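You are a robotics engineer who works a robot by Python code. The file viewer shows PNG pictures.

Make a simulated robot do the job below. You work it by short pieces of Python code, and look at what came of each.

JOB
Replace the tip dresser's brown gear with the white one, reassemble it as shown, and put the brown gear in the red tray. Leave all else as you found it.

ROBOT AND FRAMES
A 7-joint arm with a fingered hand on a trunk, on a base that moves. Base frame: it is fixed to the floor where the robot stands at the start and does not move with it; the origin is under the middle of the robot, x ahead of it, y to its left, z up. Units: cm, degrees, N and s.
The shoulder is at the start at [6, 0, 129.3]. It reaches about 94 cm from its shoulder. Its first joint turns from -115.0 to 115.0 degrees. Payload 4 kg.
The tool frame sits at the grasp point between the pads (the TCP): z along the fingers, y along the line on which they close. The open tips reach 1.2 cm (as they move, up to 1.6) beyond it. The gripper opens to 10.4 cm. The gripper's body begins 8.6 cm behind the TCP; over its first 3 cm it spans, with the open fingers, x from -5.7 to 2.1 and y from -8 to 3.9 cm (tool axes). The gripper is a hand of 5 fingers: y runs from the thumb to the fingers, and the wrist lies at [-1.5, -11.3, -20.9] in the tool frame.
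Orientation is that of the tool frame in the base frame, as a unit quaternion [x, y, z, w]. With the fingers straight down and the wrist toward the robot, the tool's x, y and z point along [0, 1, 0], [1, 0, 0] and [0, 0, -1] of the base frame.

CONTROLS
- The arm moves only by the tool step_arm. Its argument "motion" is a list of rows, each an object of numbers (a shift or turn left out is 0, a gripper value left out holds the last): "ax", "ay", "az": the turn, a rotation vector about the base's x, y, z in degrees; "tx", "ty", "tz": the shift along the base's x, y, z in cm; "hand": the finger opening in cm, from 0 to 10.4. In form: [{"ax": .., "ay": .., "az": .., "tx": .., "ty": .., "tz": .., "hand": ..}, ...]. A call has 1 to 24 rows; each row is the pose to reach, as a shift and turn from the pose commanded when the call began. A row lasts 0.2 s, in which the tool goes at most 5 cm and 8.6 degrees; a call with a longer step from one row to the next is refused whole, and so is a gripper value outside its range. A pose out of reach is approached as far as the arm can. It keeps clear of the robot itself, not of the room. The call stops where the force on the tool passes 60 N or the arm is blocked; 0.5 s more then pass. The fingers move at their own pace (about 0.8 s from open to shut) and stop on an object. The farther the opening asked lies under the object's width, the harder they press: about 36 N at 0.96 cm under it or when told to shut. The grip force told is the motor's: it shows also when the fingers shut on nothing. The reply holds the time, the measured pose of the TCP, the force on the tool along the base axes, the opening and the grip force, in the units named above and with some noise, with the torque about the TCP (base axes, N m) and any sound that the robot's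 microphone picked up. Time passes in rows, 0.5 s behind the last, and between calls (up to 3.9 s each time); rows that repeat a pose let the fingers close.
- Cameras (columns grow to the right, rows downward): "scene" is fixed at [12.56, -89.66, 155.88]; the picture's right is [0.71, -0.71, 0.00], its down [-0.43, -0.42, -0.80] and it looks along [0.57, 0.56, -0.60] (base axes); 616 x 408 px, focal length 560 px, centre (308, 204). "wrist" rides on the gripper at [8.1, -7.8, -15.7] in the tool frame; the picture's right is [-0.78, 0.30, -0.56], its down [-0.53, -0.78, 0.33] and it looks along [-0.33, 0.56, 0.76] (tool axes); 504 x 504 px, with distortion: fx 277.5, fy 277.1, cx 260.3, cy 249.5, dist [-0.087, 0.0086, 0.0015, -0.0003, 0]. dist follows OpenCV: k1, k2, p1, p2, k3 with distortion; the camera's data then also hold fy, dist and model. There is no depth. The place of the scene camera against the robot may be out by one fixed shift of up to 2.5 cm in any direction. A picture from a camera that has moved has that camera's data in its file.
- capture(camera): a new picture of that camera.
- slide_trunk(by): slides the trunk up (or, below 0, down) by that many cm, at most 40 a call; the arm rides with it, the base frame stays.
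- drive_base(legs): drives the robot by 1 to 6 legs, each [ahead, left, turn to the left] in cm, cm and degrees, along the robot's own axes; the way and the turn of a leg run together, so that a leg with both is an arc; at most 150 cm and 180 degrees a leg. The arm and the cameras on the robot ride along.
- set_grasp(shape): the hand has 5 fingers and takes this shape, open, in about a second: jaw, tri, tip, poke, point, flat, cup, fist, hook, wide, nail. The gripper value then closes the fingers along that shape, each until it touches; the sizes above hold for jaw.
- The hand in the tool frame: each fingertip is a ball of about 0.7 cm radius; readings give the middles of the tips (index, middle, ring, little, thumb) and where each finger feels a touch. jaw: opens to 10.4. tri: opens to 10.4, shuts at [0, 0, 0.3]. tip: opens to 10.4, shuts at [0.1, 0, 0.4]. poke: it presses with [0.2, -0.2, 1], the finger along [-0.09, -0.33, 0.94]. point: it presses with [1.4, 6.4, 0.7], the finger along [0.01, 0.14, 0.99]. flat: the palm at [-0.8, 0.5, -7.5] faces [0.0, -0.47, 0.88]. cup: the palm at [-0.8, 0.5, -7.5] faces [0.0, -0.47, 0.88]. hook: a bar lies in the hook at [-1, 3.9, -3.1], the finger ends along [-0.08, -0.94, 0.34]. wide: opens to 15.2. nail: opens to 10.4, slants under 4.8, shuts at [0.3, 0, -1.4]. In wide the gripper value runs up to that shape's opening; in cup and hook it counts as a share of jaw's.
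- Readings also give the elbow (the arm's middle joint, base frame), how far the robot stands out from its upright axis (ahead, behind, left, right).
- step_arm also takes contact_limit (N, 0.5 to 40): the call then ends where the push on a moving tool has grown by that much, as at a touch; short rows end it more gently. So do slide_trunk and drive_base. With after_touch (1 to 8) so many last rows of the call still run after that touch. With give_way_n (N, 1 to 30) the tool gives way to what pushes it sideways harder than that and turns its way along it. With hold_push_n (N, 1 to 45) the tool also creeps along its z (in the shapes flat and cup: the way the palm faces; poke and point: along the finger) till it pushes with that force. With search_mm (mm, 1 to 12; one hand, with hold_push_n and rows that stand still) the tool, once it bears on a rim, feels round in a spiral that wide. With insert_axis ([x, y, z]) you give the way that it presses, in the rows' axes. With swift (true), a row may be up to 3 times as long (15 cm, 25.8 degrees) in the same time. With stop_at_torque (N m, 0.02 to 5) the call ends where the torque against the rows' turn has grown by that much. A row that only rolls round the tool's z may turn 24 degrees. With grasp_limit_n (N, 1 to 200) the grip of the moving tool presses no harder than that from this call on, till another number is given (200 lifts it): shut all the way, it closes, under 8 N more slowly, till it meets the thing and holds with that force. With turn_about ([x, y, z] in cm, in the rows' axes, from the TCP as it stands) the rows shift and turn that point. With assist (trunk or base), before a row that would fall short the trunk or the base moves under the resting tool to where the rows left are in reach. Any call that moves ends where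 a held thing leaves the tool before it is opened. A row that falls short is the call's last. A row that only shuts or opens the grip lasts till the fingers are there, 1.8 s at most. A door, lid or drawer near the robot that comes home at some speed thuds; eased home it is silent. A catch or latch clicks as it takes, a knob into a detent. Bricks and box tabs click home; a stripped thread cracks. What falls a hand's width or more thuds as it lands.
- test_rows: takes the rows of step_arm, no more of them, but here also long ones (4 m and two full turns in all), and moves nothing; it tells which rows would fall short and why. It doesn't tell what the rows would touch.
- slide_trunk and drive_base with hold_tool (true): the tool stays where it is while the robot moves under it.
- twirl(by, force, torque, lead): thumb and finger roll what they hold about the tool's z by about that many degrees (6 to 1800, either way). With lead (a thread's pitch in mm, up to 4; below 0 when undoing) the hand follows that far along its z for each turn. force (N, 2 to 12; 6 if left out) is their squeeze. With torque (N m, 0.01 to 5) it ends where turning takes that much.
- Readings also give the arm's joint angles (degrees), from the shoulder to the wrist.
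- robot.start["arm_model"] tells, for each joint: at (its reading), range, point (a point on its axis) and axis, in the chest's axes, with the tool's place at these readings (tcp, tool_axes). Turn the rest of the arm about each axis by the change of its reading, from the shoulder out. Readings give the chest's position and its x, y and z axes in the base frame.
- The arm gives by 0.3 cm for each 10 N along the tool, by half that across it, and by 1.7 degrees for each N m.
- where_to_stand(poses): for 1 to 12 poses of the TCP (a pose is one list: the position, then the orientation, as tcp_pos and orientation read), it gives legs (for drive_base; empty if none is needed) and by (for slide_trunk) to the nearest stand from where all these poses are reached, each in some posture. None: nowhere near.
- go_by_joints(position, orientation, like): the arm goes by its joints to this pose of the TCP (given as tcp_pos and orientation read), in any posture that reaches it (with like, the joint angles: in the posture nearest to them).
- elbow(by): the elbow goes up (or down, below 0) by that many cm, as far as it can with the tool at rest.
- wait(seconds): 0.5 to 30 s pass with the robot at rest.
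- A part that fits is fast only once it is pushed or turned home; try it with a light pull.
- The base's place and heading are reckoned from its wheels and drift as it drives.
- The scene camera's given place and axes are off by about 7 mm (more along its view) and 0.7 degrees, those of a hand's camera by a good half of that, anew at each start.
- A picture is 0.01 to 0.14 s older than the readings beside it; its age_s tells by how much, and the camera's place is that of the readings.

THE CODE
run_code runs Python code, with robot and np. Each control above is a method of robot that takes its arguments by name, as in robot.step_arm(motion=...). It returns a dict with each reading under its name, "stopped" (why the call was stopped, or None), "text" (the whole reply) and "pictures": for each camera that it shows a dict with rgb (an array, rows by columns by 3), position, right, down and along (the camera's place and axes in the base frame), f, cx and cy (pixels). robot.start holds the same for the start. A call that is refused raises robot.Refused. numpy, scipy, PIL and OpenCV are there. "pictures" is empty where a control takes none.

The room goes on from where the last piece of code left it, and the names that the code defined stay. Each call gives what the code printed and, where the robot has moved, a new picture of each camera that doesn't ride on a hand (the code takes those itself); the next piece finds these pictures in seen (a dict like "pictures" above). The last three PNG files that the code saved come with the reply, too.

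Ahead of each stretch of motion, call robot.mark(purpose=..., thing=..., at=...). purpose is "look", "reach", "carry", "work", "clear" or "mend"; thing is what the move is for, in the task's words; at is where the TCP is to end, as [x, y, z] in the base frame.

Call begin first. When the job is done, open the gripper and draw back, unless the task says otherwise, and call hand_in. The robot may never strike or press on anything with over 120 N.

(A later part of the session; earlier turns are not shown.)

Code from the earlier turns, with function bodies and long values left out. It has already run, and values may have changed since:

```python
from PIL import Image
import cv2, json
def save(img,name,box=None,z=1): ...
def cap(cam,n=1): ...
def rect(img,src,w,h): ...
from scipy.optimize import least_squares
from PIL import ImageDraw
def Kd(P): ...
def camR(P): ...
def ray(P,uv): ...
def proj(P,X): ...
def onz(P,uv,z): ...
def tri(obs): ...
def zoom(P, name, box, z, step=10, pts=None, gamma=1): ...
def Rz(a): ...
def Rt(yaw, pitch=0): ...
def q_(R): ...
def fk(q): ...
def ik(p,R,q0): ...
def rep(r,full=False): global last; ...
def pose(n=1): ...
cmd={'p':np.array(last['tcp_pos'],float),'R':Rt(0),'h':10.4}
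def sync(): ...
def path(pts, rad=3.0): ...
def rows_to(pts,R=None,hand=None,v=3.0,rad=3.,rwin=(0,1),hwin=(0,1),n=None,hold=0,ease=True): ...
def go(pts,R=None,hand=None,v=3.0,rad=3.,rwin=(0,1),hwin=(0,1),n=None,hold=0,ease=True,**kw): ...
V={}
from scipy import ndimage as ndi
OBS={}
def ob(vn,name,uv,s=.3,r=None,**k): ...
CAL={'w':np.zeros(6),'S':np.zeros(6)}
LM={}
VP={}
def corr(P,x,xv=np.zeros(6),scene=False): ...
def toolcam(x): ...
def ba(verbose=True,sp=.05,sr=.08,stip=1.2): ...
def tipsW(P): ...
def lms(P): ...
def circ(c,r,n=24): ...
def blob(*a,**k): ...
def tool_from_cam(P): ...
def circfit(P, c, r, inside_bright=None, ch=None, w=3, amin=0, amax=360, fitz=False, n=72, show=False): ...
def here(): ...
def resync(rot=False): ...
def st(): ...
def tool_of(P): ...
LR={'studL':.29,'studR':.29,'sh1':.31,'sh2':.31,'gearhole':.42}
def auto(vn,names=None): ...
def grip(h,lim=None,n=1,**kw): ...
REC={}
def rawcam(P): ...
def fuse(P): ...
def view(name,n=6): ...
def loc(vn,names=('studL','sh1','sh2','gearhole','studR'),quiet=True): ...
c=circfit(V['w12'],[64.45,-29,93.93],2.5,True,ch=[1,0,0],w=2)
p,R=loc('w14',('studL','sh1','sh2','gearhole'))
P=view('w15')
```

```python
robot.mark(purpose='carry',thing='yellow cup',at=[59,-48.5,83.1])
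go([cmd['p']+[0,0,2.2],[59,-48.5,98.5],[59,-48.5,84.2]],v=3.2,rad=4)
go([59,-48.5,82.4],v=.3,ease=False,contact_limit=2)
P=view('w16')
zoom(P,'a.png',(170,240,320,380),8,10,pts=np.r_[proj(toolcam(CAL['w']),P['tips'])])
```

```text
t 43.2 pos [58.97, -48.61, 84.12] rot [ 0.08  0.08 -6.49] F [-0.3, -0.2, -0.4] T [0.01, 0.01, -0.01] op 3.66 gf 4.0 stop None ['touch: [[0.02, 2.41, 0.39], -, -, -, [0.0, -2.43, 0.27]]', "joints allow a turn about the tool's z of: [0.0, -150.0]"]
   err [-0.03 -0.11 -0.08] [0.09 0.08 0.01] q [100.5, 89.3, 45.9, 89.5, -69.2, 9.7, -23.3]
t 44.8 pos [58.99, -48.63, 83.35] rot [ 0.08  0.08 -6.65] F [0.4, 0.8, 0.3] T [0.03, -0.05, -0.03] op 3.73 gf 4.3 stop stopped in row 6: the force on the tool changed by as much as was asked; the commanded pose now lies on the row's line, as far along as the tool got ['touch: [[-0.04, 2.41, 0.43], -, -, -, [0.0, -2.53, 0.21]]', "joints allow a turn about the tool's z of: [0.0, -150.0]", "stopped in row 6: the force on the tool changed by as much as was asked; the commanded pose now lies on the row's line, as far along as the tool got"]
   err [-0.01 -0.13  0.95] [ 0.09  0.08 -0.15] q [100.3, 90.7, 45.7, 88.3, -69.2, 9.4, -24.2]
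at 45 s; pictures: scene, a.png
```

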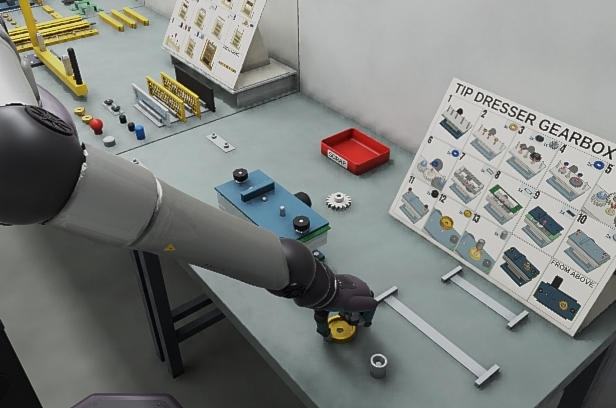

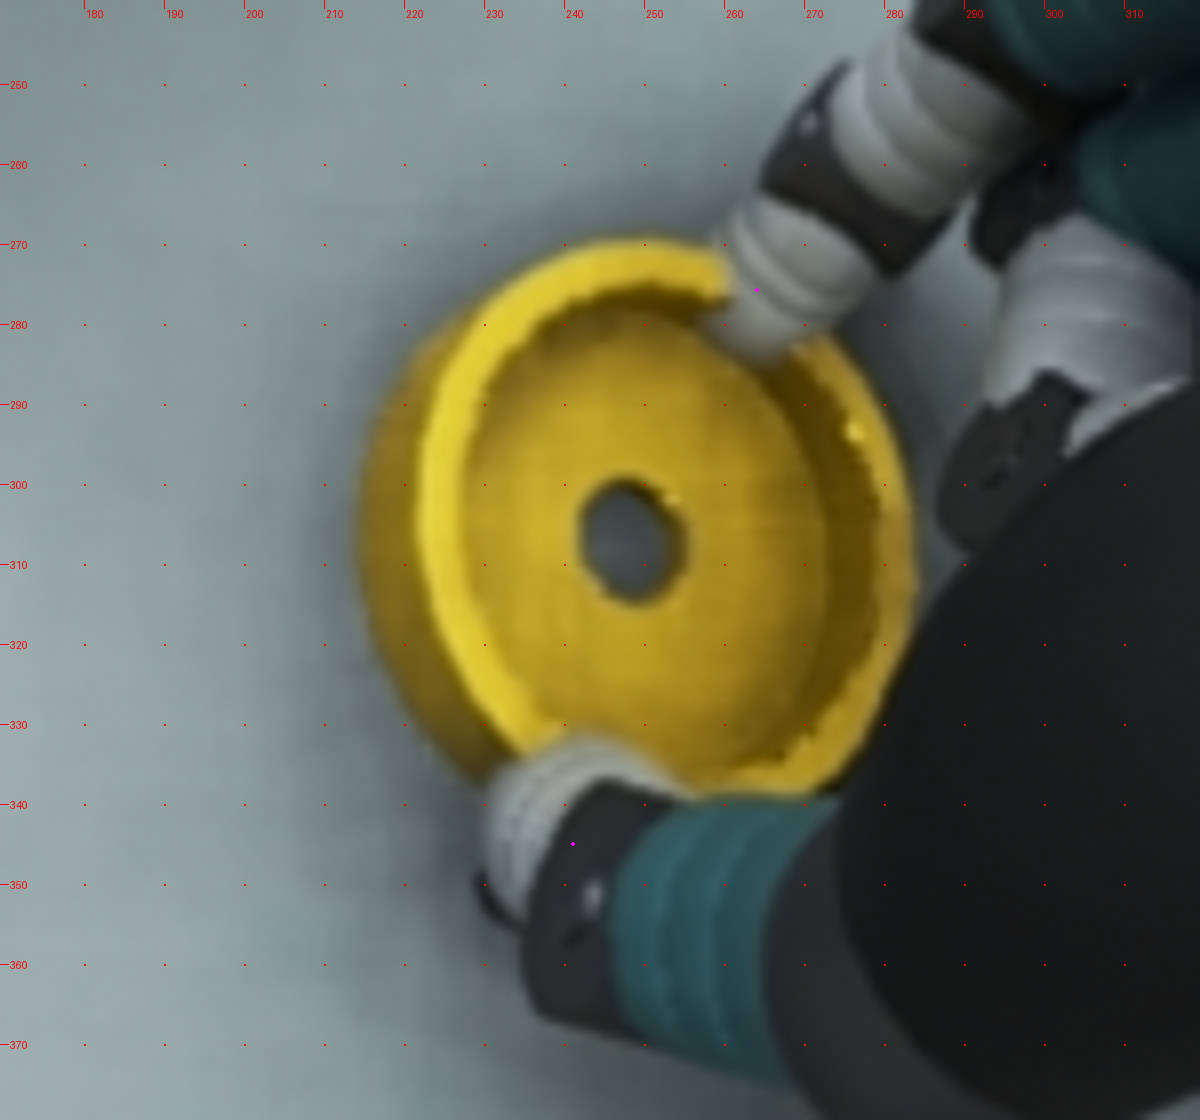

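```python
REC['cup_park']=(np.array([59,-48.5,83.35]),Rt(-6.5))
cmd['p']=np.array([59,-48.5,83.35])
robot.mark(purpose='clear',thing='yellow cup',at=[59,-48.5,87])
grip(6.2)
robot.mark(purpose='reach',thing='right nut',at=[63.9,-34.45,94.4])
go([[59,-48.5,99.5],[63.88,-34.45,99.5],[63.88,-34.45,97.2]],Rt(-20),hand=4.0,v=3.6,rad=4,rwin=(.2,.9),hwin=(.25,1))
P=view('w17'); p,R=loc('w17')
zoom(P,'a.png',(0,0,504,504),2,0,pts=lms(P))
zoom(P,'b.png',(190,250,310,370),9,10,pts=np.r_[proj(toolcam(CAL['w']),P['tips']),lms(P)])
def topview(P,c,z,half=3,s=120,name='c.png',yaw=0,gamma=1,grid=.5,ret=False):
    # rectified view: up = +x (turned by yaw), left = +y
    g=(np.arange(int(2*half*s))+.5)/s-half; A,B=np.meshgrid(-g,-g,indexing='ij'); Rr=Rz(yaw)
    X=np.c_[A.ravel(),B.ravel(),0*A.ravel()]@Rr.T+[c[0],c[1],z]; uv=proj(P,X).reshape(len(g),len(g),2).astype(np.float32)
    im=cv2.remap(P['rgb'],uv[...,0],uv[...,1],cv2.INTER_CUBIC)
    if gamma!=1: im=(255*(im/255.)**gamma).astype(np.uint8)
    im=Image.fromarray(im); d=ImageDraw.Draw(im)
    k=np.arange(-int(half/grid),int(half/grid)+1)*grid
    for a in k:
        for b in k:
            x,y=(half-b)*s,(half-a)*s; rr=3 if a==0 and b==0 else 1; d.ellipse([x-rr,y-rr,x+rr,y+rr],fill='red')
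    if ret: return im
    im.save(name)
def multi(ims,name):
    W=sum(i.width for i in ims);o=Image.new('RGB',(W,max(i.height for i in ims)));x=0
    for i in ims:o.paste(i,(x,0));x+=i.width
    o.save(name)
multi([topview(V[v],LM[n],LM[n][2],2.2,100,gamma=.6,ret=True) for v,n in [('w2','studR'),('w17','studR'),('w11','studL')]],'c.png')
```

```text
t 46.8 pos [58.98, -48.61, 83.36] rot [ 0.08  0.08 -6.65] F [-0.3, -0.9, 0.8] T [0.04, 0.0, -0.04] op 6.47 gf 0.2 stop None ['mean force: [-0.02, 0.02, 0.16]', "joints allow a turn about the tool's z of: [0.0, -150.0]"]
   tips [[0.04, 3.73, 0.44], [0.03, -3.89, 0.32]]
t 49.7 pos [63.91, -34.5, 97.3] rot [  0.16   0.33 -19.79] F [0.4, 0.2, 0.1] T [-0.02, -0.04, 0.0] op 4.05 gf 0.0 stop None ["joints allow a turn about the tool's z of: [60.0, -20.0]"]
   err [ 0.03 -0.05  0.1 ] [0.22 0.29 0.21] q [51.8, 48.2, 8.1, 120.9, -26.5, -24.1, -0.8]
   loc w17 [ 63.91 -34.51  97.26] n 3 dx [ 0.03  0.02  0.02  0.01  0.02 -0.  ] res 0.5
at 50 s; pictures: scene, a.png, b.png, c.png
```

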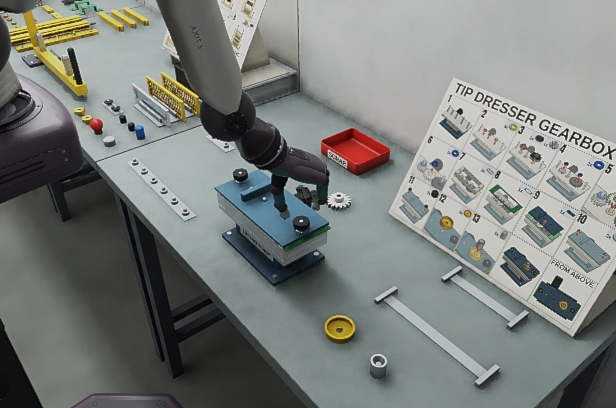

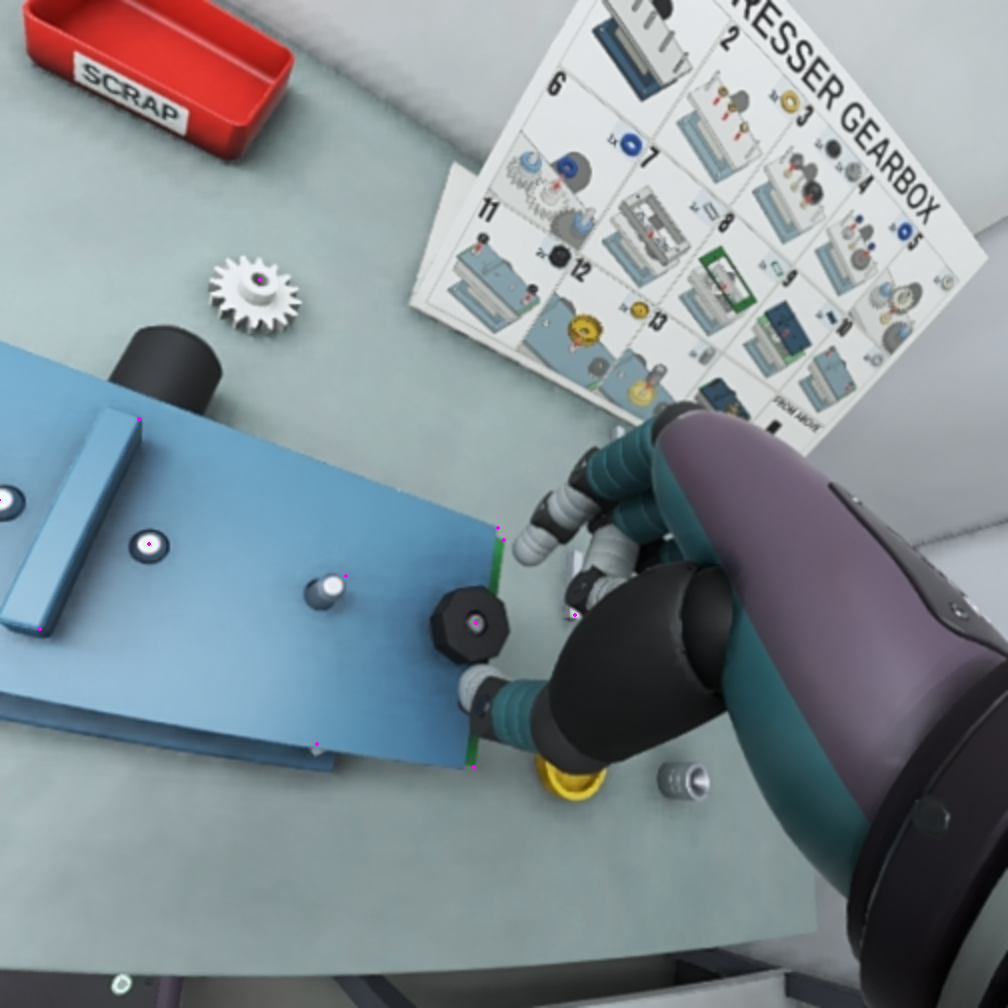

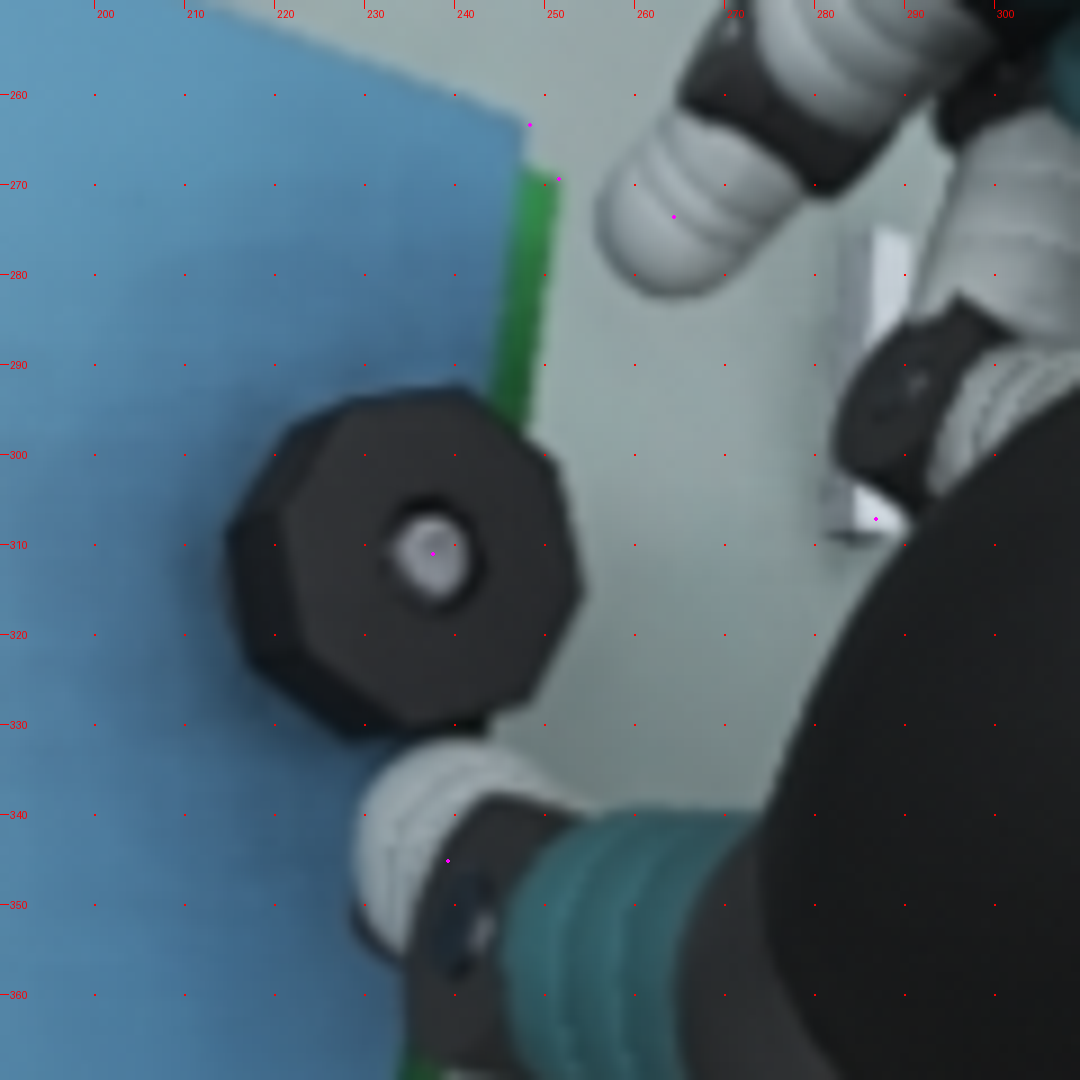

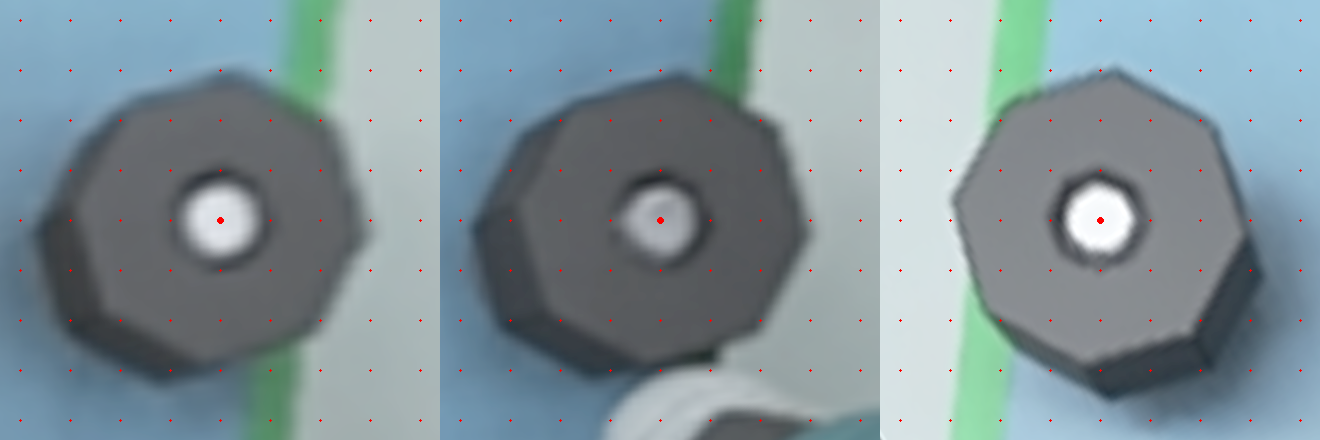

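```python
LR['sh3']=.29
ob('w17','sh3',(166.5,293),r=4.3,frac=.65); OBS.pop(('w2','sh3'),None)
ob('w11','sh3',(236,311.3),.7);ob('w12','sh3',(256.4,303.2),.7)
ba(False,sp=.05,sr=.08);print({k:LM[k] for k in ('sh3','studR','studL','sh2')})
p,R=tool_of(V['w17']);cmd['p']=p.copy()
def tgt(c,R,z,off=(.07,0)):
    t=np.array([c[0],c[1],z])-R@np.array([off[0],off[1],0]); return t
robot.mark(purpose='reach',thing='right nut',at=[63.9,-34.45,94.4])
go(tgt(LM['studR'],Rt(-29),94.4),Rt(-29),v=1.0,contact_limit=3)
P=view('w18'); p,R=loc('w18'); print(R.T@(LM['studR']-p))
zoom(P,'a.png',(190,250,310,370),9,10,pts=np.r_[proj(toolcam(CAL['w']),P['tips']),lms(P)])
```

```text
w17 sh3 (166.5, 293) -> (165.94, 292.35) 4.37
cam [ 0.    0.29  0.01 -0.04 -0.04  0.01] [0.07 0.06 0.1  0.15 0.13 0.13] scene [-0.02  0.83 -1.35 -0.09 -0.14 -0.57] cost 19.0723766184688 284
({'w1': {}, 'w11': {}, 'w12': {}, 'w14': {}, 'w17': {}, 'w2': {}, 'w3': {}, 'w4': {}, 'w5': {}, 'w6': {}, 'w7': {}, 'w8': {}, 'w9': {}, 'S': {}}, [array([1.11, 0.63]), array([-0.82, -0.16]), array([-0.07,  0.67]), array([-0.67,  0.1 ]), array([-0.68,  0.23]), array([0.48, 0.48]), array([ 0.67, -0.42]), array([ 0.03, -0.95])])
{'sh3': array([ 64.47, -29.08,  94.33]), 'studR': array([ 63.87, -34.49,  94.67]), 'studL': array([ 65.98, -15.37,  94.53]), 'sh2': array([ 65.1 , -23.34,  93.02])}
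t 51.6 pos [63.93, -34.52, 94.27] rot [ -0.08  -0.25 -28.66] F [-1.2, 0.4, 0.6] T [-0.03, 0.04, 0.01] op 4.05 gf 0.1 stop None ["joints allow a turn about the tool's z of: [50.0, -30.0]"]
   err [ 0.09  0.03 -0.13] [-0.14 -0.22  0.34] q [44.3, 53.3, 2.8, 120.4, -12.9, -30.7, -1.3]
   loc w18 [ 63.93 -34.55  94.32] n 3 dx [ 0.04 -0.04 -0.05 -0.   -0.02  0.03] res 0.8
[ 0.02 -0.08 -0.36]
at 52 s; pictures: scene, a.png
```

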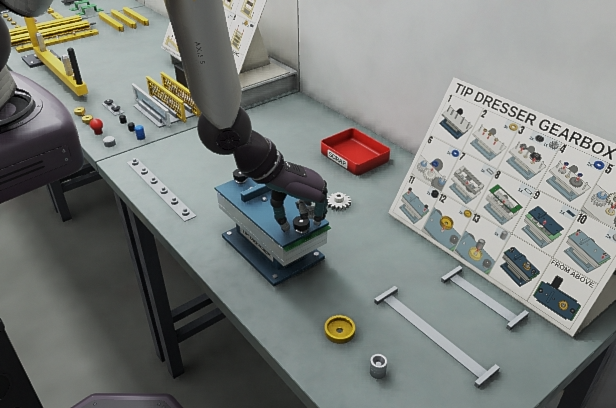

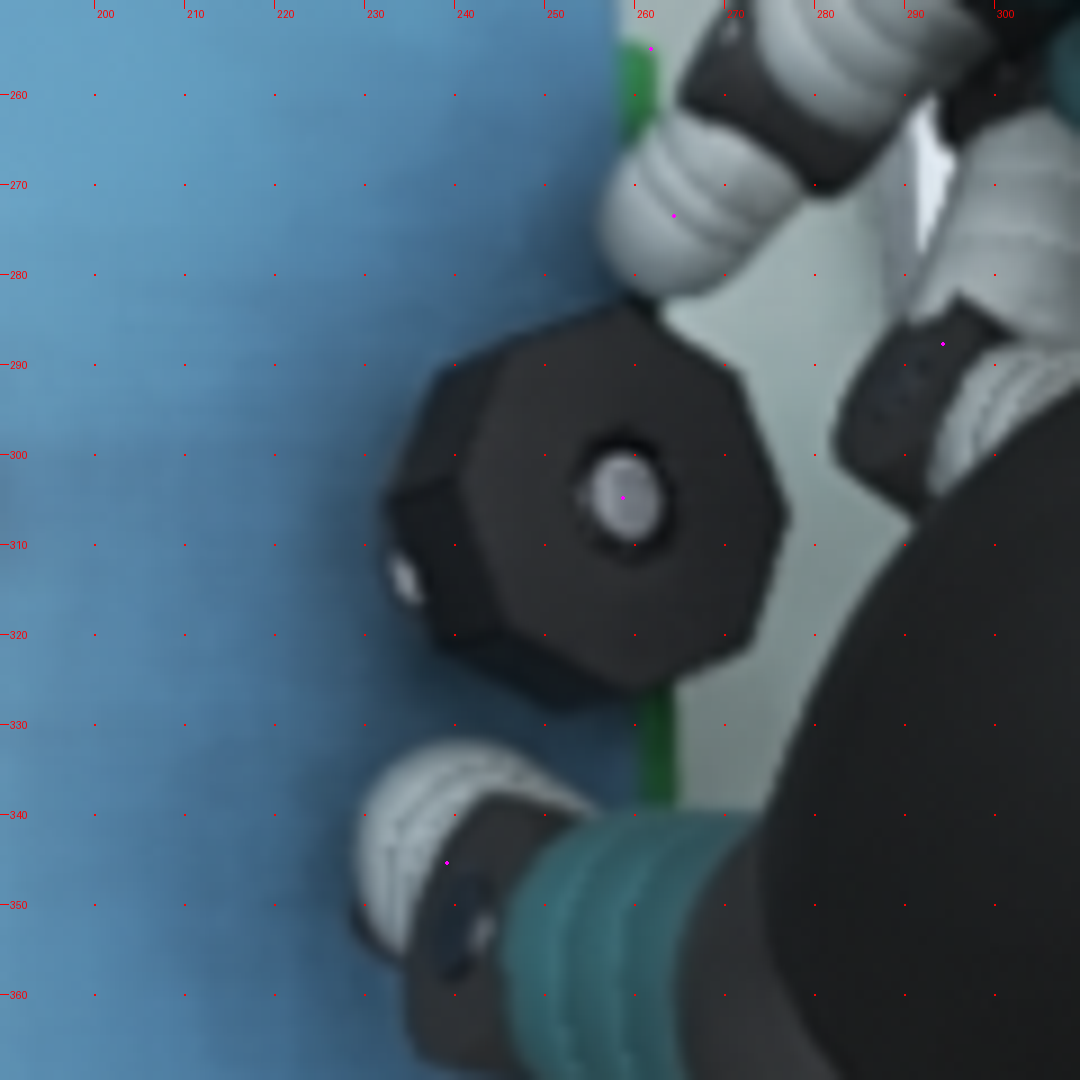

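```python
cmd['p']=p.copy()
REC['nutR_start']=(p.copy(),cmd['R'].copy())
robot.mark(purpose='work',thing='right nut',at=[63.9,-34.5,94.5])
grip(2.3,14)
r=rep(robot.twirl(by=-200,force=8,lead=-1.25),True)
P=view('w19'); p,R=loc('w19',('sh2','sh3','gearhole'))
zoom(P,'a.png',(190,250,310,370),9,10,pts=np.r_[proj(toolcam(CAL['w']),P['tips']),lms(P)],gamma=.7)
multi([topview(V[v],LM['studR'],LM['studR'][2],2.2,100,gamma=.6,ret=True) for v in ['w18','w19']],'c.png')
```

```text
t 53.2 pos [63.82, -34.68, 94.24] rot [ -0.08  -0.25 -28.66] F [0.3, -1.5, 0.2] T [-0.03, -0.03, -0.02] op 2.52 gf 11.5 stop None ['mean force: [0.04, -0.05, -0.05]', 'touch: [[0.09, 1.27, 0.38], -, -, -, [-0.08, -1.41, 0.22]]', "joints allow a turn about the tool's z of: [50.0, -30.0]"]
   tips [[0.17, 1.8, 0.36], [-0.08, -1.94, 0.22]]
time: 118.2
tcp_pos: [63.88, -34.62, 94.3]
orientation: [0.817, 0.576, -0.005, -0.002]
ft_force: [-0.2, -0.7, 1.2]
mean force: [0.17, 0.31, -0.51]
wrist_torque: [0.01, -0.02, -0.03]
opening: 3.45
gripper_force: 0.0
shape: tip
fingertips: [[-0.04, 2.45, 0.38], [-0.86, -0.4, -4.82], [-2.48, -0.69, -5.57], [-3.67, -0.8, -6.24], [-0.01, -2.69, 0.35]]
joint angles: [48.0, 53.2, 4.0, 118.8, -26.8, -27.9, 0.8]
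elbow: [48.04, -29.95, 150.15]
trunk travel left (down, up): [-87.1, 11.9]
robot x, y, heading: [23.17, -8.89, -0.2]
stands out: [45.7, 27.6, 27.6, 32.1]
chest position: [23.39, -9.22, 129.18]
chest axes: [[1.0, 0.0, -0.0011], [0.0, 1.0, 0.0005], [0.0011, -0.0005, 1.0]]
fingers rolled: -141.0
strokes: 6
   loc w19 [ 63.95 -34.61  94.34] n 3 dx [-0.   -0.01  0.05  0.    0.01  0.01] res 0.5
at 118 s; pictures: scene, a.png, c.png
```

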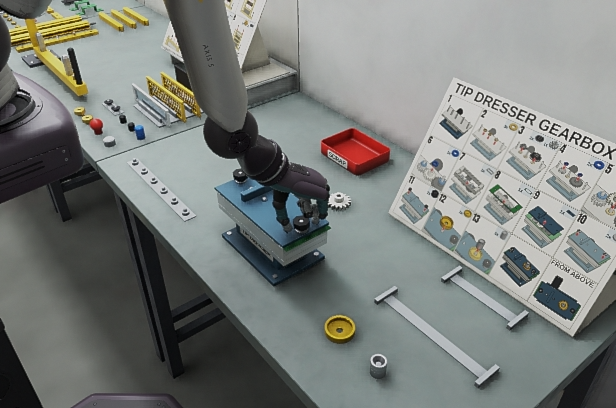

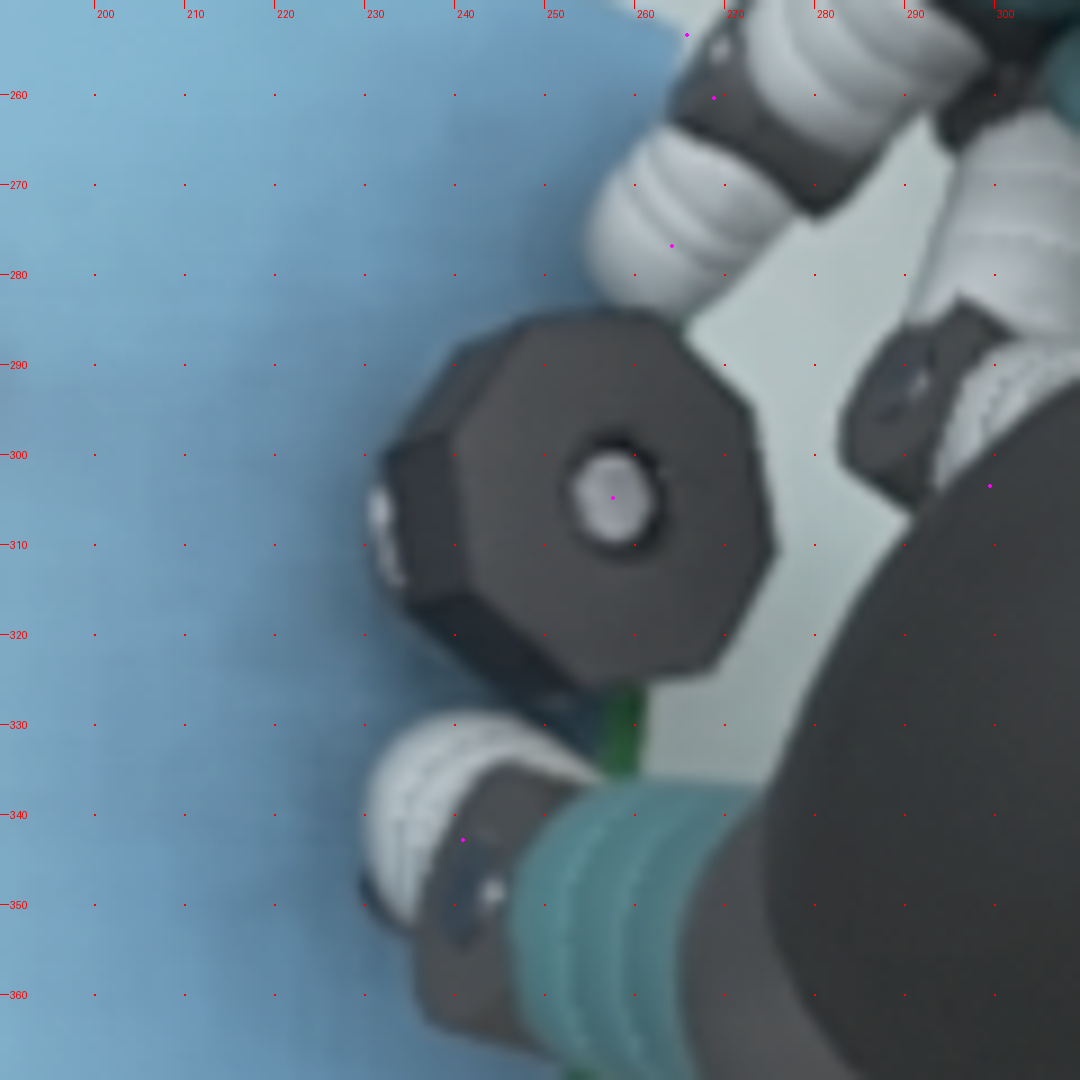

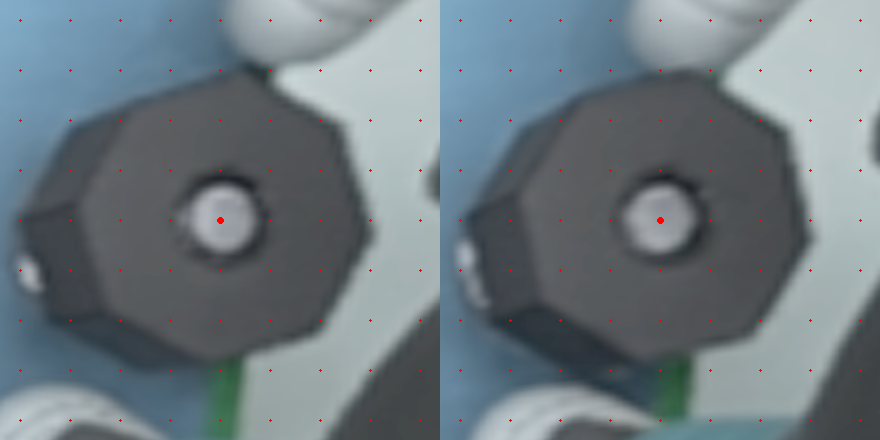

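```python
print({k:v for k,v in r.items() if k not in ('text','pictures','fingertips')})
def octfit(P,c,z0,a0=None,Rv=1.5,fixxy=True,verbose=False):
    # top-face outline of the octagon: maximise edge strength along the outline; free: z, angle (and xy)
    img=np.log(P['fl'].mean(2)+8); gy,gx=np.gradient(ndi.gaussian_filter(img,.5))
    def score(z,a,dx=0,dy=0,Rv=Rv):
        an=np.radians(a+45*np.arange(9)); Vt=np.c_[c[0]+dx+Rv*np.cos(an),c[1]+dy+Rv*np.sin(an),z+0*an]; uv=proj(P,Vt); s=0
        t=np.linspace(.12,.88,8)[:,None]
        for i in range(8):
            q=uv[i]*(1-t)+uv[i+1]*t; e=uv[i+1]-uv[i]; n=np.array([e[1],-e[0]])/np.linalg.norm(e)
            g=ndi.map_coordinates(gx,[q[:,1],q[:,0]],order=1)*n[0]+ndi.map_coordinates(gy,[q[:,1],q[:,0]],order=1)*n[1]
            s+=np.sqrt(np.abs(g.mean())+1e-4)
        return s
    best=max((score(z,a),z,a) for z in np.arange(z0-.3,z0+.9,.05) for a in np.arange(-22.5,22.5,3))
    from scipy.optimize import minimize
    f=minimize(lambda x:-score(x[0],x[1]*30,Rv=x[2]),[best[1],best[2]/30,Rv],method='Nelder-Mead',options=dict(initial_simplex=np.array([best[1],best[2]/30,Rv])+np.r_[np.zeros((1,3)),np.eye(3)*.04]))
    return round(f.x[0],3),round(f.x[1]*30,1),round(f.x[2],3),round(-f.fun,2)
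for v in ['w17','w18','w19']: print(v,octfit(V[v],LM['studR'],94.6))
print(octfit(V['w11'],LM['studL'],94.5))
S=cap('scene',6); zoom(S,'b.png',(270,190,340,250),14)
```

```text
{'stopped': None, 'time': 118.2, 'tcp_pos': [63.88, -34.62, 94.3], 'orientation': [0.817, 0.576, -0.005, -0.002], 'ft_force': [-0.2, -0.7, 1.2], 'mean force': [0.17, 0.31, -0.51], 'wrist_torque': [0.01, -0.02, -0.03], 'opening': 3.45, 'gripper_force': 0.0, 'shape': 'tip', 'joint angles': [48.0, 53.2, 4.0, 118.8, -26.8, -27.9, 0.8], 'elbow': [48.04, -29.95, 150.15], 'trunk travel left (down, up)': [-87.1, 11.9], 'robot x, y, heading': [23.17, -8.89, -0.2], 'stands out': [45.7, 27.6, 27.6, 32.1], 'chest position': [23.39, -9.22, 129.18], 'chest axes': [[1.0, 0.0, -0.0011], [0.0, 1.0, 0.0005], [0.0011, -0.0005, 1.0]], 'fingers rolled': -141.0, 'strokes': 6}
w17 (np.float64(94.77), np.float64(-1.1), np.float64(1.492), np.float64(3.92))
w18 (np.float64(94.784), np.float64(-4.9), np.float64(1.483), np.float64(4.2))
w19 (np.float64(94.808), np.float64(-8.1), np.float64(1.475), np.float64(4.15))
(np.float64(94.621), np.float64(-5.5), np.float64(1.497), np.float64(4.49))
at 118 s; pictures: b.png
```

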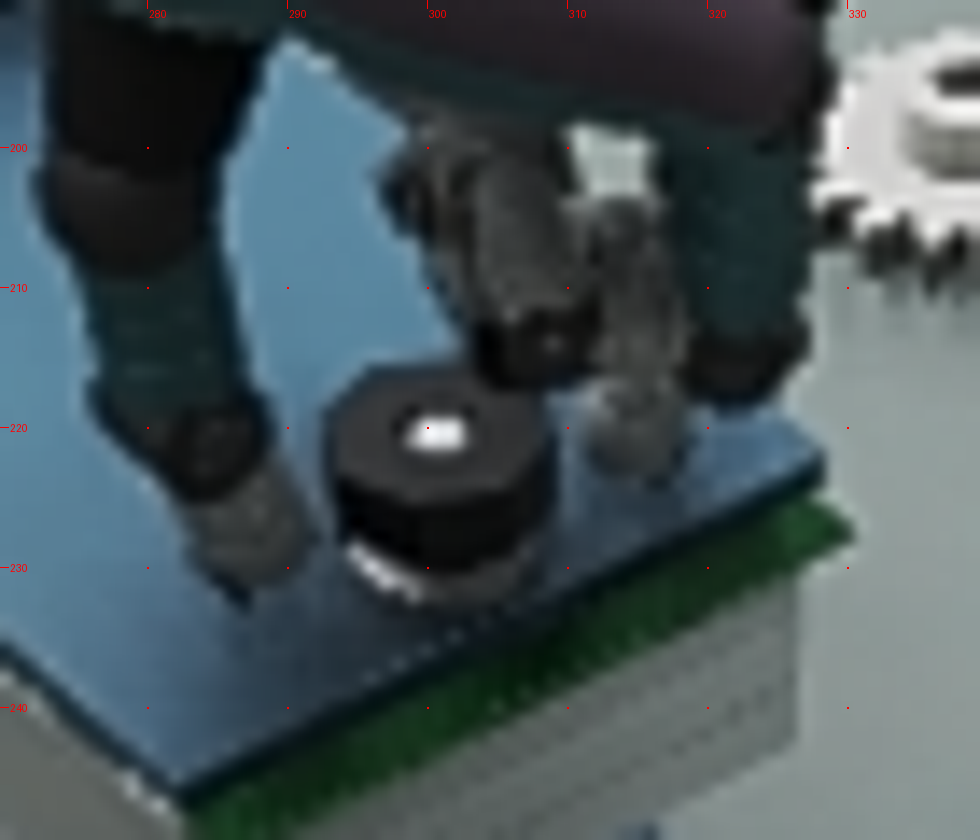

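```python
r=rep(robot.twirl(by=-360,force=8))
P=view('w20'); p,R=loc('w20',('sh2','sh3','gearhole'))
print(octfit(P,LM['studR'],94.7))
multi([topview(V[v],LM['studR'],LM['studR'][2],2.2,100,gamma=.6,ret=True) for v in ['w19','w20']],'c.png')
S=cap('scene',6); zoom(S,'b.png',(270,190,340,250),14)
```

```text
t 143.0 pos [63.9, -34.58, 94.26] rot [ -0.24   0.57 -19.63] F [0.1, 0.4, 0.1] T [-0.01, 0.02, 0.0] op 3.35 gf 0.0 stop None ['mean force: [0.1, -0.15, 0.11]', 'fingers rolled: -361.0', 'strokes: 11']
   loc w20 [ 63.96 -34.57  94.3 ] n 3 dx [-0.01 -0.01  0.05  0.01  0.02  0.02] res 0.5
(np.float64(94.978), np.float64(-13.8), np.float64(1.471), np.float64(4.34))
at 143 s; pictures: scene, c.png, b.png
```

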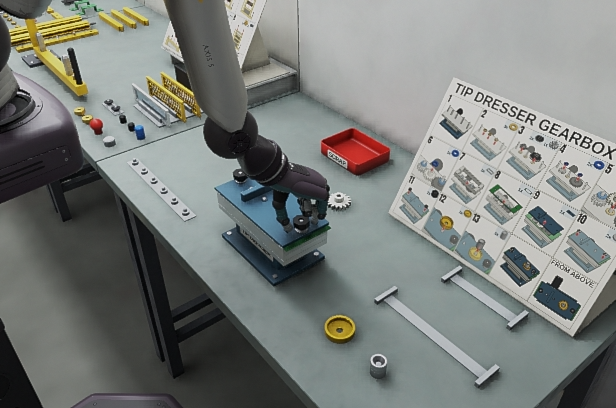

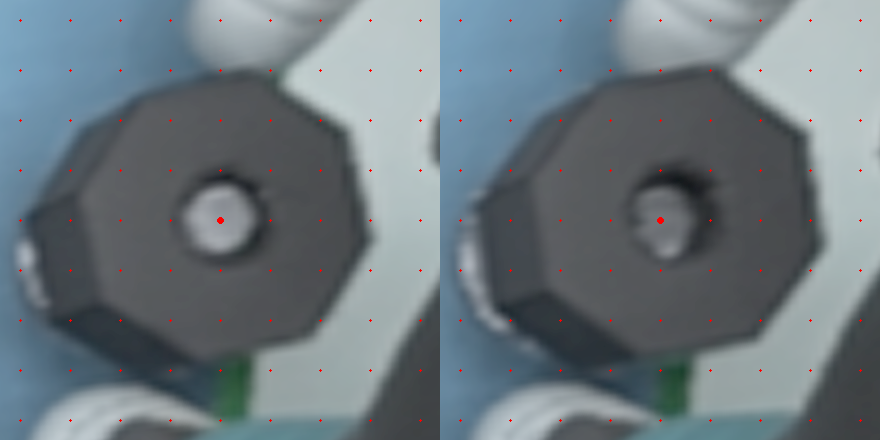

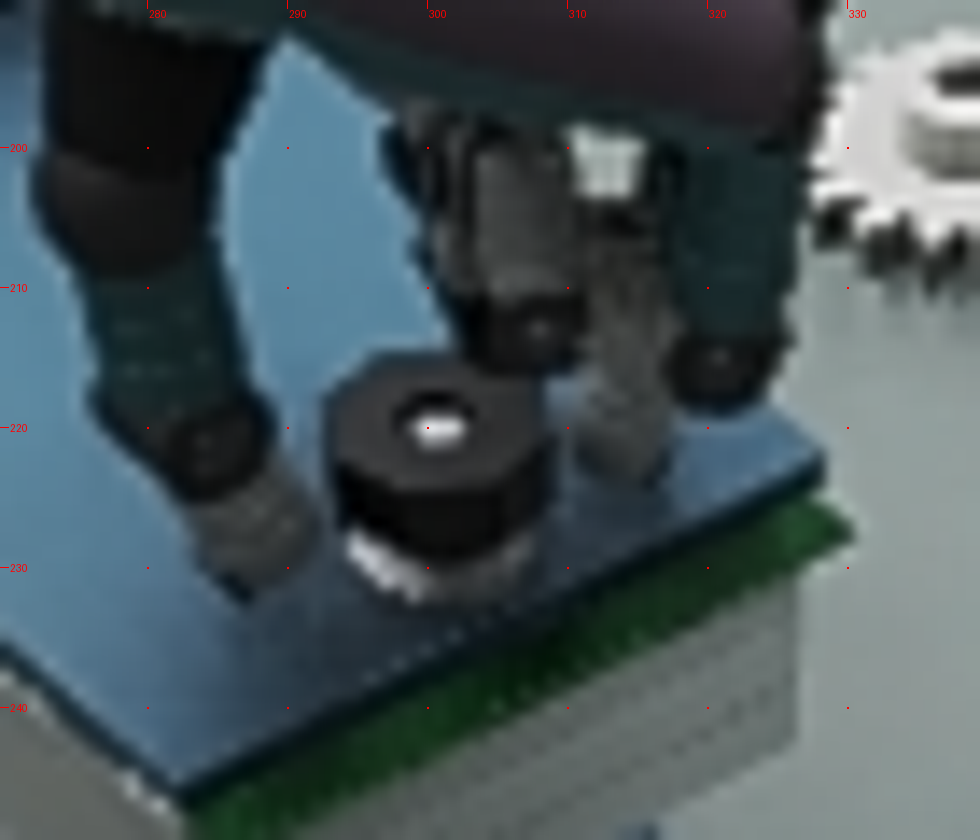

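```python
r=rep(robot.twirl(by=-900,force=8,lead=-1.8))
P=view('w21'); p,R=loc('w21',('sh2','sh3','gearhole'))
print(octfit(P,LM['studR'],95.0))
multi([topview(V[v],LM['studR'],LM['studR'][2],2.2,100,gamma=.6,ret=True) for v in ['w20','w21']],'c.png')
S=cap('scene',6); zoom(S,'b.png',(270,190,340,250),14)
```

```text
t 212.7 pos [64.0, -34.53, 94.56] rot [ -0.41   0.73 -20.2 ] F [1.4, 0.5, -0.1] T [0.0, 0.05, 0.02] op 3.08 gf 0.1 stop None ['mean force: [-0.12, 0.12, -0.45]', 'fingers rolled: -181.0', 'strokes: 7']
   loc w21 [ 63.97 -34.55  94.5 ] n 3 dx [-0.06 -0.03 -0.04  0.01 -0.04  0.01] res 0.4
(np.float64(95.091), np.float64(-0.7), np.float64(1.48), np.float64(4.43))
at 213 s; pictures: scene, c.png, b.png
```

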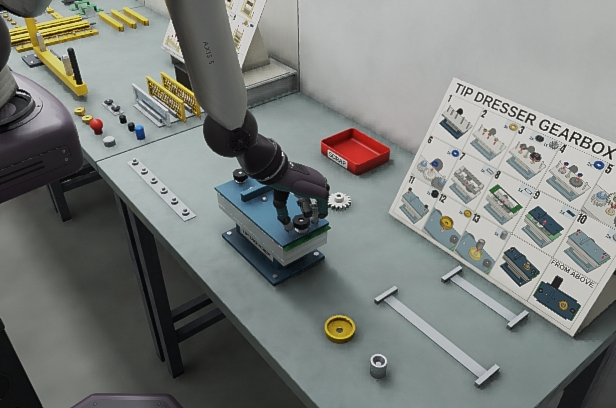

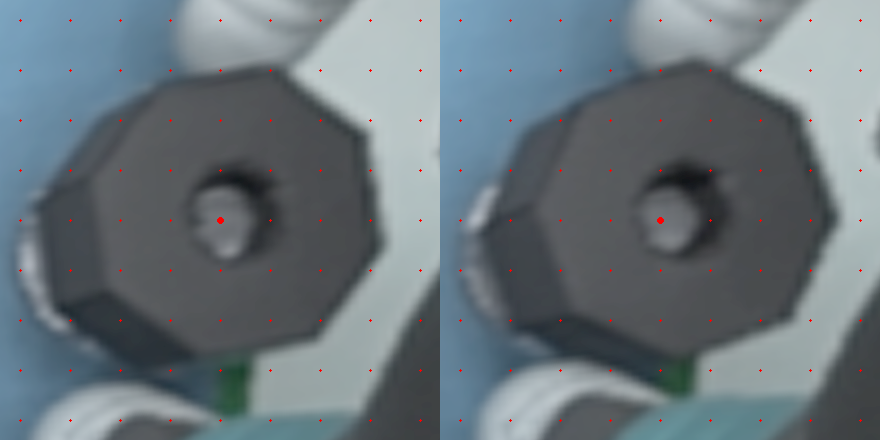

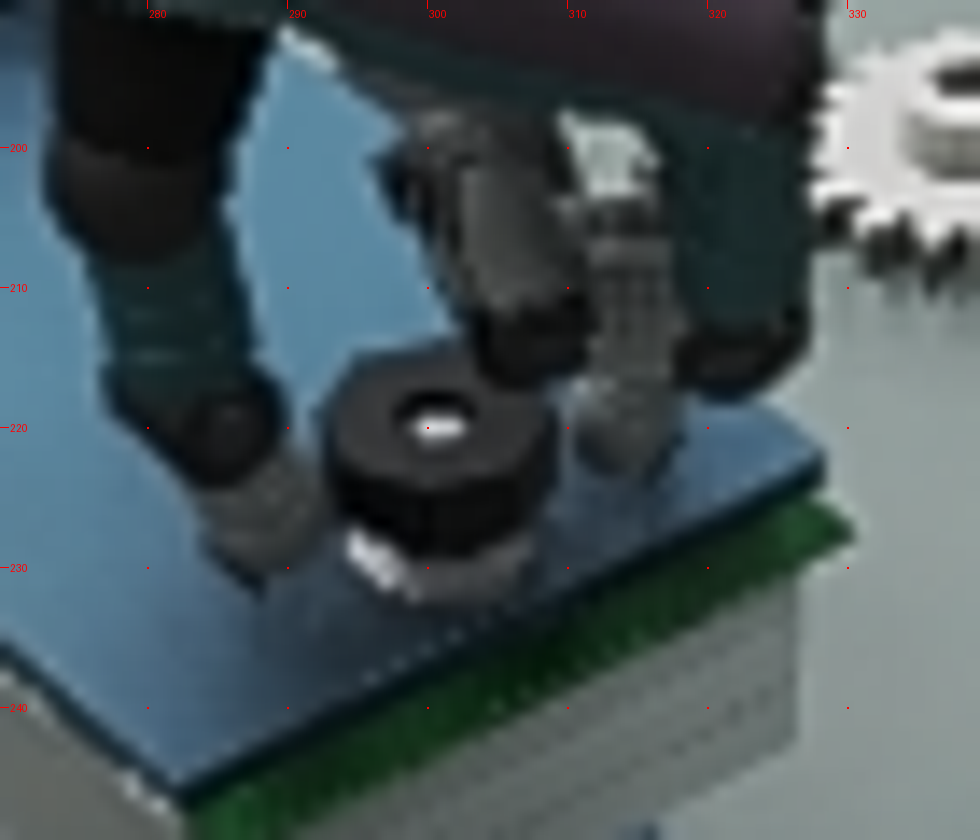

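```python
cmd['p']=p.copy(); cmd['R']=R.copy()
go(tgt(LM['studR'],Rt(-20),94.88,(.05,0)),Rt(-20),n=1)
r=rep(robot.twirl(by=-390,force=8))
P=view('w22'); p,R=loc('w22',('sh2','sh3','gearhole'))
print(octfit(P,LM['studR'],95.2))
multi([topview(V[v],LM['studR'],LM['studR'][2],2.2,100,gamma=.6,ret=True) for v in ['w21','w22']],'c.png')
S=cap('scene',6); zoom(S,'b.png',(270,190,340,250),14)
```

```text
t 213.2 pos [63.86, -34.48, 94.79] rot [ -0.16   0.   -19.95] F [-0.7, 0.1, 0.0] T [-0.01, -0.01, 0.02] op 3.08 gf 0.0 stop None ["joints allow a turn about the tool's z of: [60.0, -20.0]"]
   err [ 0.01  0.05 -0.09] [-0.16  0.03  0.05] q [47.0, 52.5, 2.9, 119.5, -27.5, -28.8, 2.4]
t 237.8 pos [63.89, -34.5, 94.8] rot [ -0.16   0.   -19.79] F [-0.8, 0.5, 0.1] T [0.0, 0.04, -0.02] op 3.29 gf 0.0 stop None ['mean force: [-0.17, -0.31, 0.11]', 'fingers rolled: -388.0', 'strokes: 11']
   loc w22 [ 63.89 -34.54  94.79] n 3 dx [-0.03 -0.   -0.02  0.01 -0.04  0.03] res 0.4
(np.float64(95.247), np.float64(5.0), np.float64(1.476), np.float64(4.46))
at 238 s; pictures: scene, c.png, b.png
```

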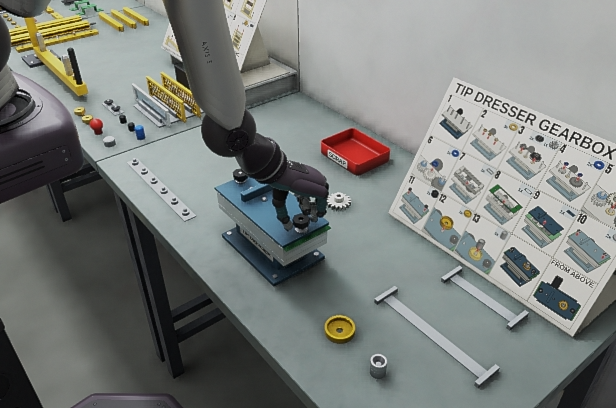

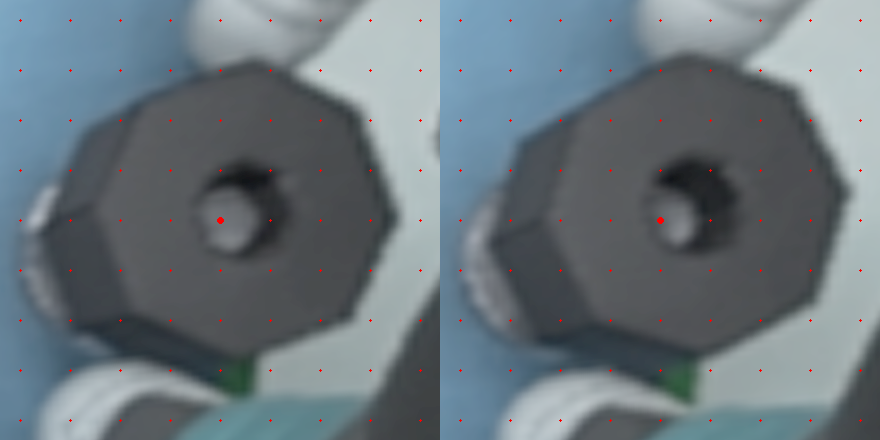

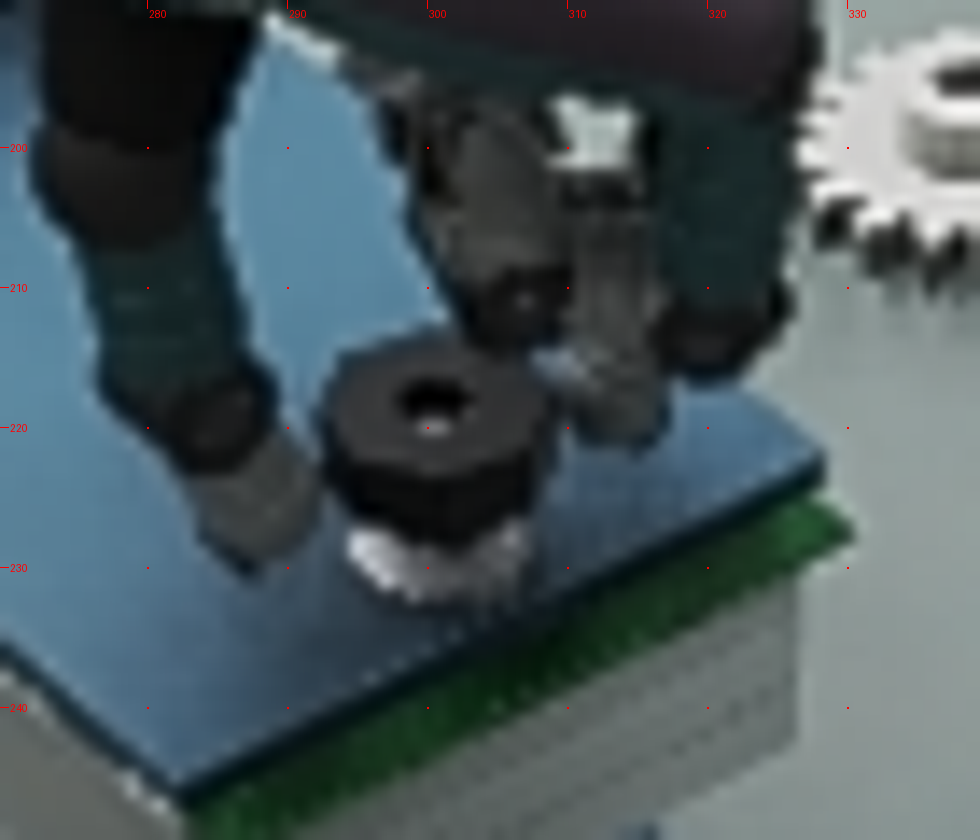

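```python
def undo(vn,stud,z,by=-390,dz=.17,names=('sh2','sh3','gearhole'),zoombox=(270,190,340,250)):
    global p,R
    if dz: 
        cmd['p']=p.copy(); go(tgt(LM[stud],cmd['R'],p[2]+dz,(.05,0)),n=1)
    r=rep(robot.twirl(by=by,force=8))
    P=view(vn); p,R=loc(vn,names); o=octfit(P,LM[stud],z); print(o)
    multi([topview(P,LM[stud],LM[stud][2],2.2,100,gamma=.6,ret=True),Image.fromarray(cap('scene',6)['rgb']).crop(zoombox).resize((560,480),Image.BICUBIC)],'c.png')
    return o
undo('w23','studR',95.3,dz=.25)
```

```text
t 238.4 pos [63.76, -34.5, 95.02] rot [ -0.16   0.   -19.79] F [-0.1, 0.1, -0.3] T [0.01, 0.04, 0.0] op 3.27 gf 0.1 stop None ["joints allow a turn about the tool's z of: [60.0, -20.0]"]
   err [-0.09  0.03 -0.02] [-0.16  0.03  0.21] q [47.2, 52.1, 3.0, 119.8, -27.8, -28.7, 2.5]
t 261.2 pos [63.77, -34.55, 95.0] rot [ -0.16   0.   -19.79] F [-0.3, 0.4, -0.1] T [0.0, 0.01, 0.02] op 3.35 gf 0.0 stop None ['mean force: [0.53, 0.06, -0.02]', 'fingers rolled: -388.0', 'strokes: 10']
   loc w23 [ 63.79 -34.55  94.99] n 3 dx [ 0.    0.02 -0.01  0.   -0.02  0.02] res 0.3
(np.float64(95.314), np.float64(10.2), np.float64(1.475), np.float64(4.39))
at 261 s; pictures: scene, c.png
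```

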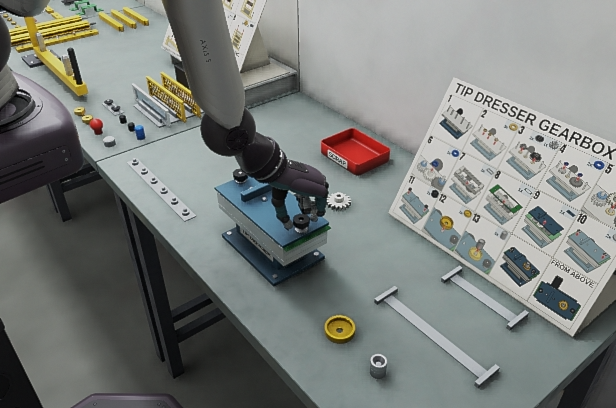

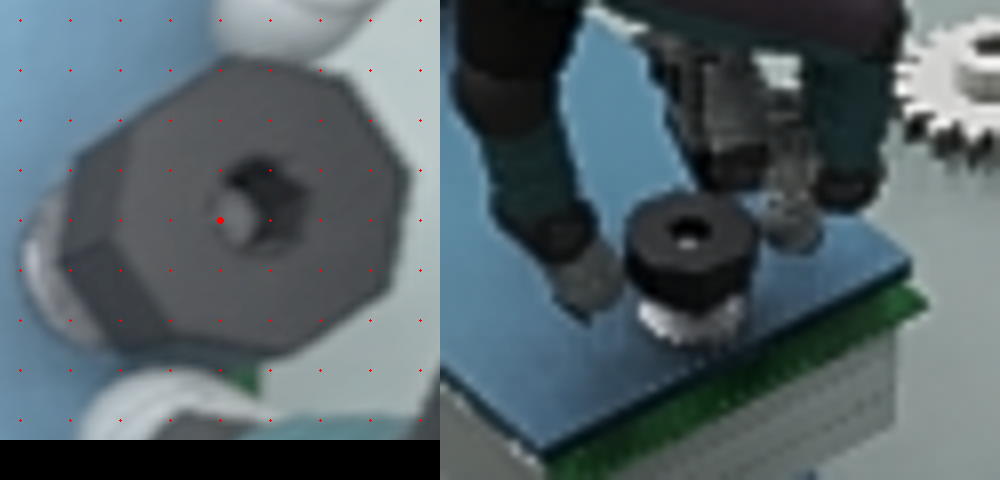

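```python
cmd['p']=p.copy()
r=rep(robot.step_arm(motion=[dict(tx=.05,ty=.03,tz=-.04,az=4,hand=2.0)],grasp_limit_n=8)); cmd['p']+= [.05,.03,-.04]; cmd['R']=Rt(-16)
REC['nutR_off']=(cmd['p'].copy(),cmd['R'].copy())
robot.mark(purpose='carry',thing='right nut',at=[63.85,-34.5,97])
go(cmd['p']+[0,0,1.8],v=.5,contact_limit=4)
P=view('w24')
zoom(P,'a.png',(190,250,310,370),9,10,pts=np.r_[proj(toolcam(CAL['w']),P['tips'])],gamma=.7)
```

```text
t 262.2 pos [63.86, -34.43, 94.96] rot [  0.08  -0.08 -16.1 ] F [0.3, -0.3, -0.2] T [0.02, -0.03, 0.03] op 2.58 gf 7.9 stop None ['touch: [[0.01, 1.36, 0.43], -, -, -, [0.17, -1.37, 0.36]]', "joints allow a turn about the tool's z of: [60.0, -20.0]"]
t 263.7 pos [63.79, -34.57, 96.79] rot [  0.    0.  -16.1] F [0.0, 0.3, 0.2] T [0.0, -0.05, -0.01] op 2.51 gf 8.2 stop None ['touch: [[-0.03, 1.43, 0.39], -, -, -, [0.1, -1.41, 0.36]]', "joints allow a turn about the tool's z of: [60.0, -10.0]"]
   err [-0.05 -0.05  0.04] [ 0.   0.  -0.1] q [51.2, 49.1, 6.1, 120.1, -35.3, -25.4, 4.3]
at 264 s; pictures: scene, a.png
```

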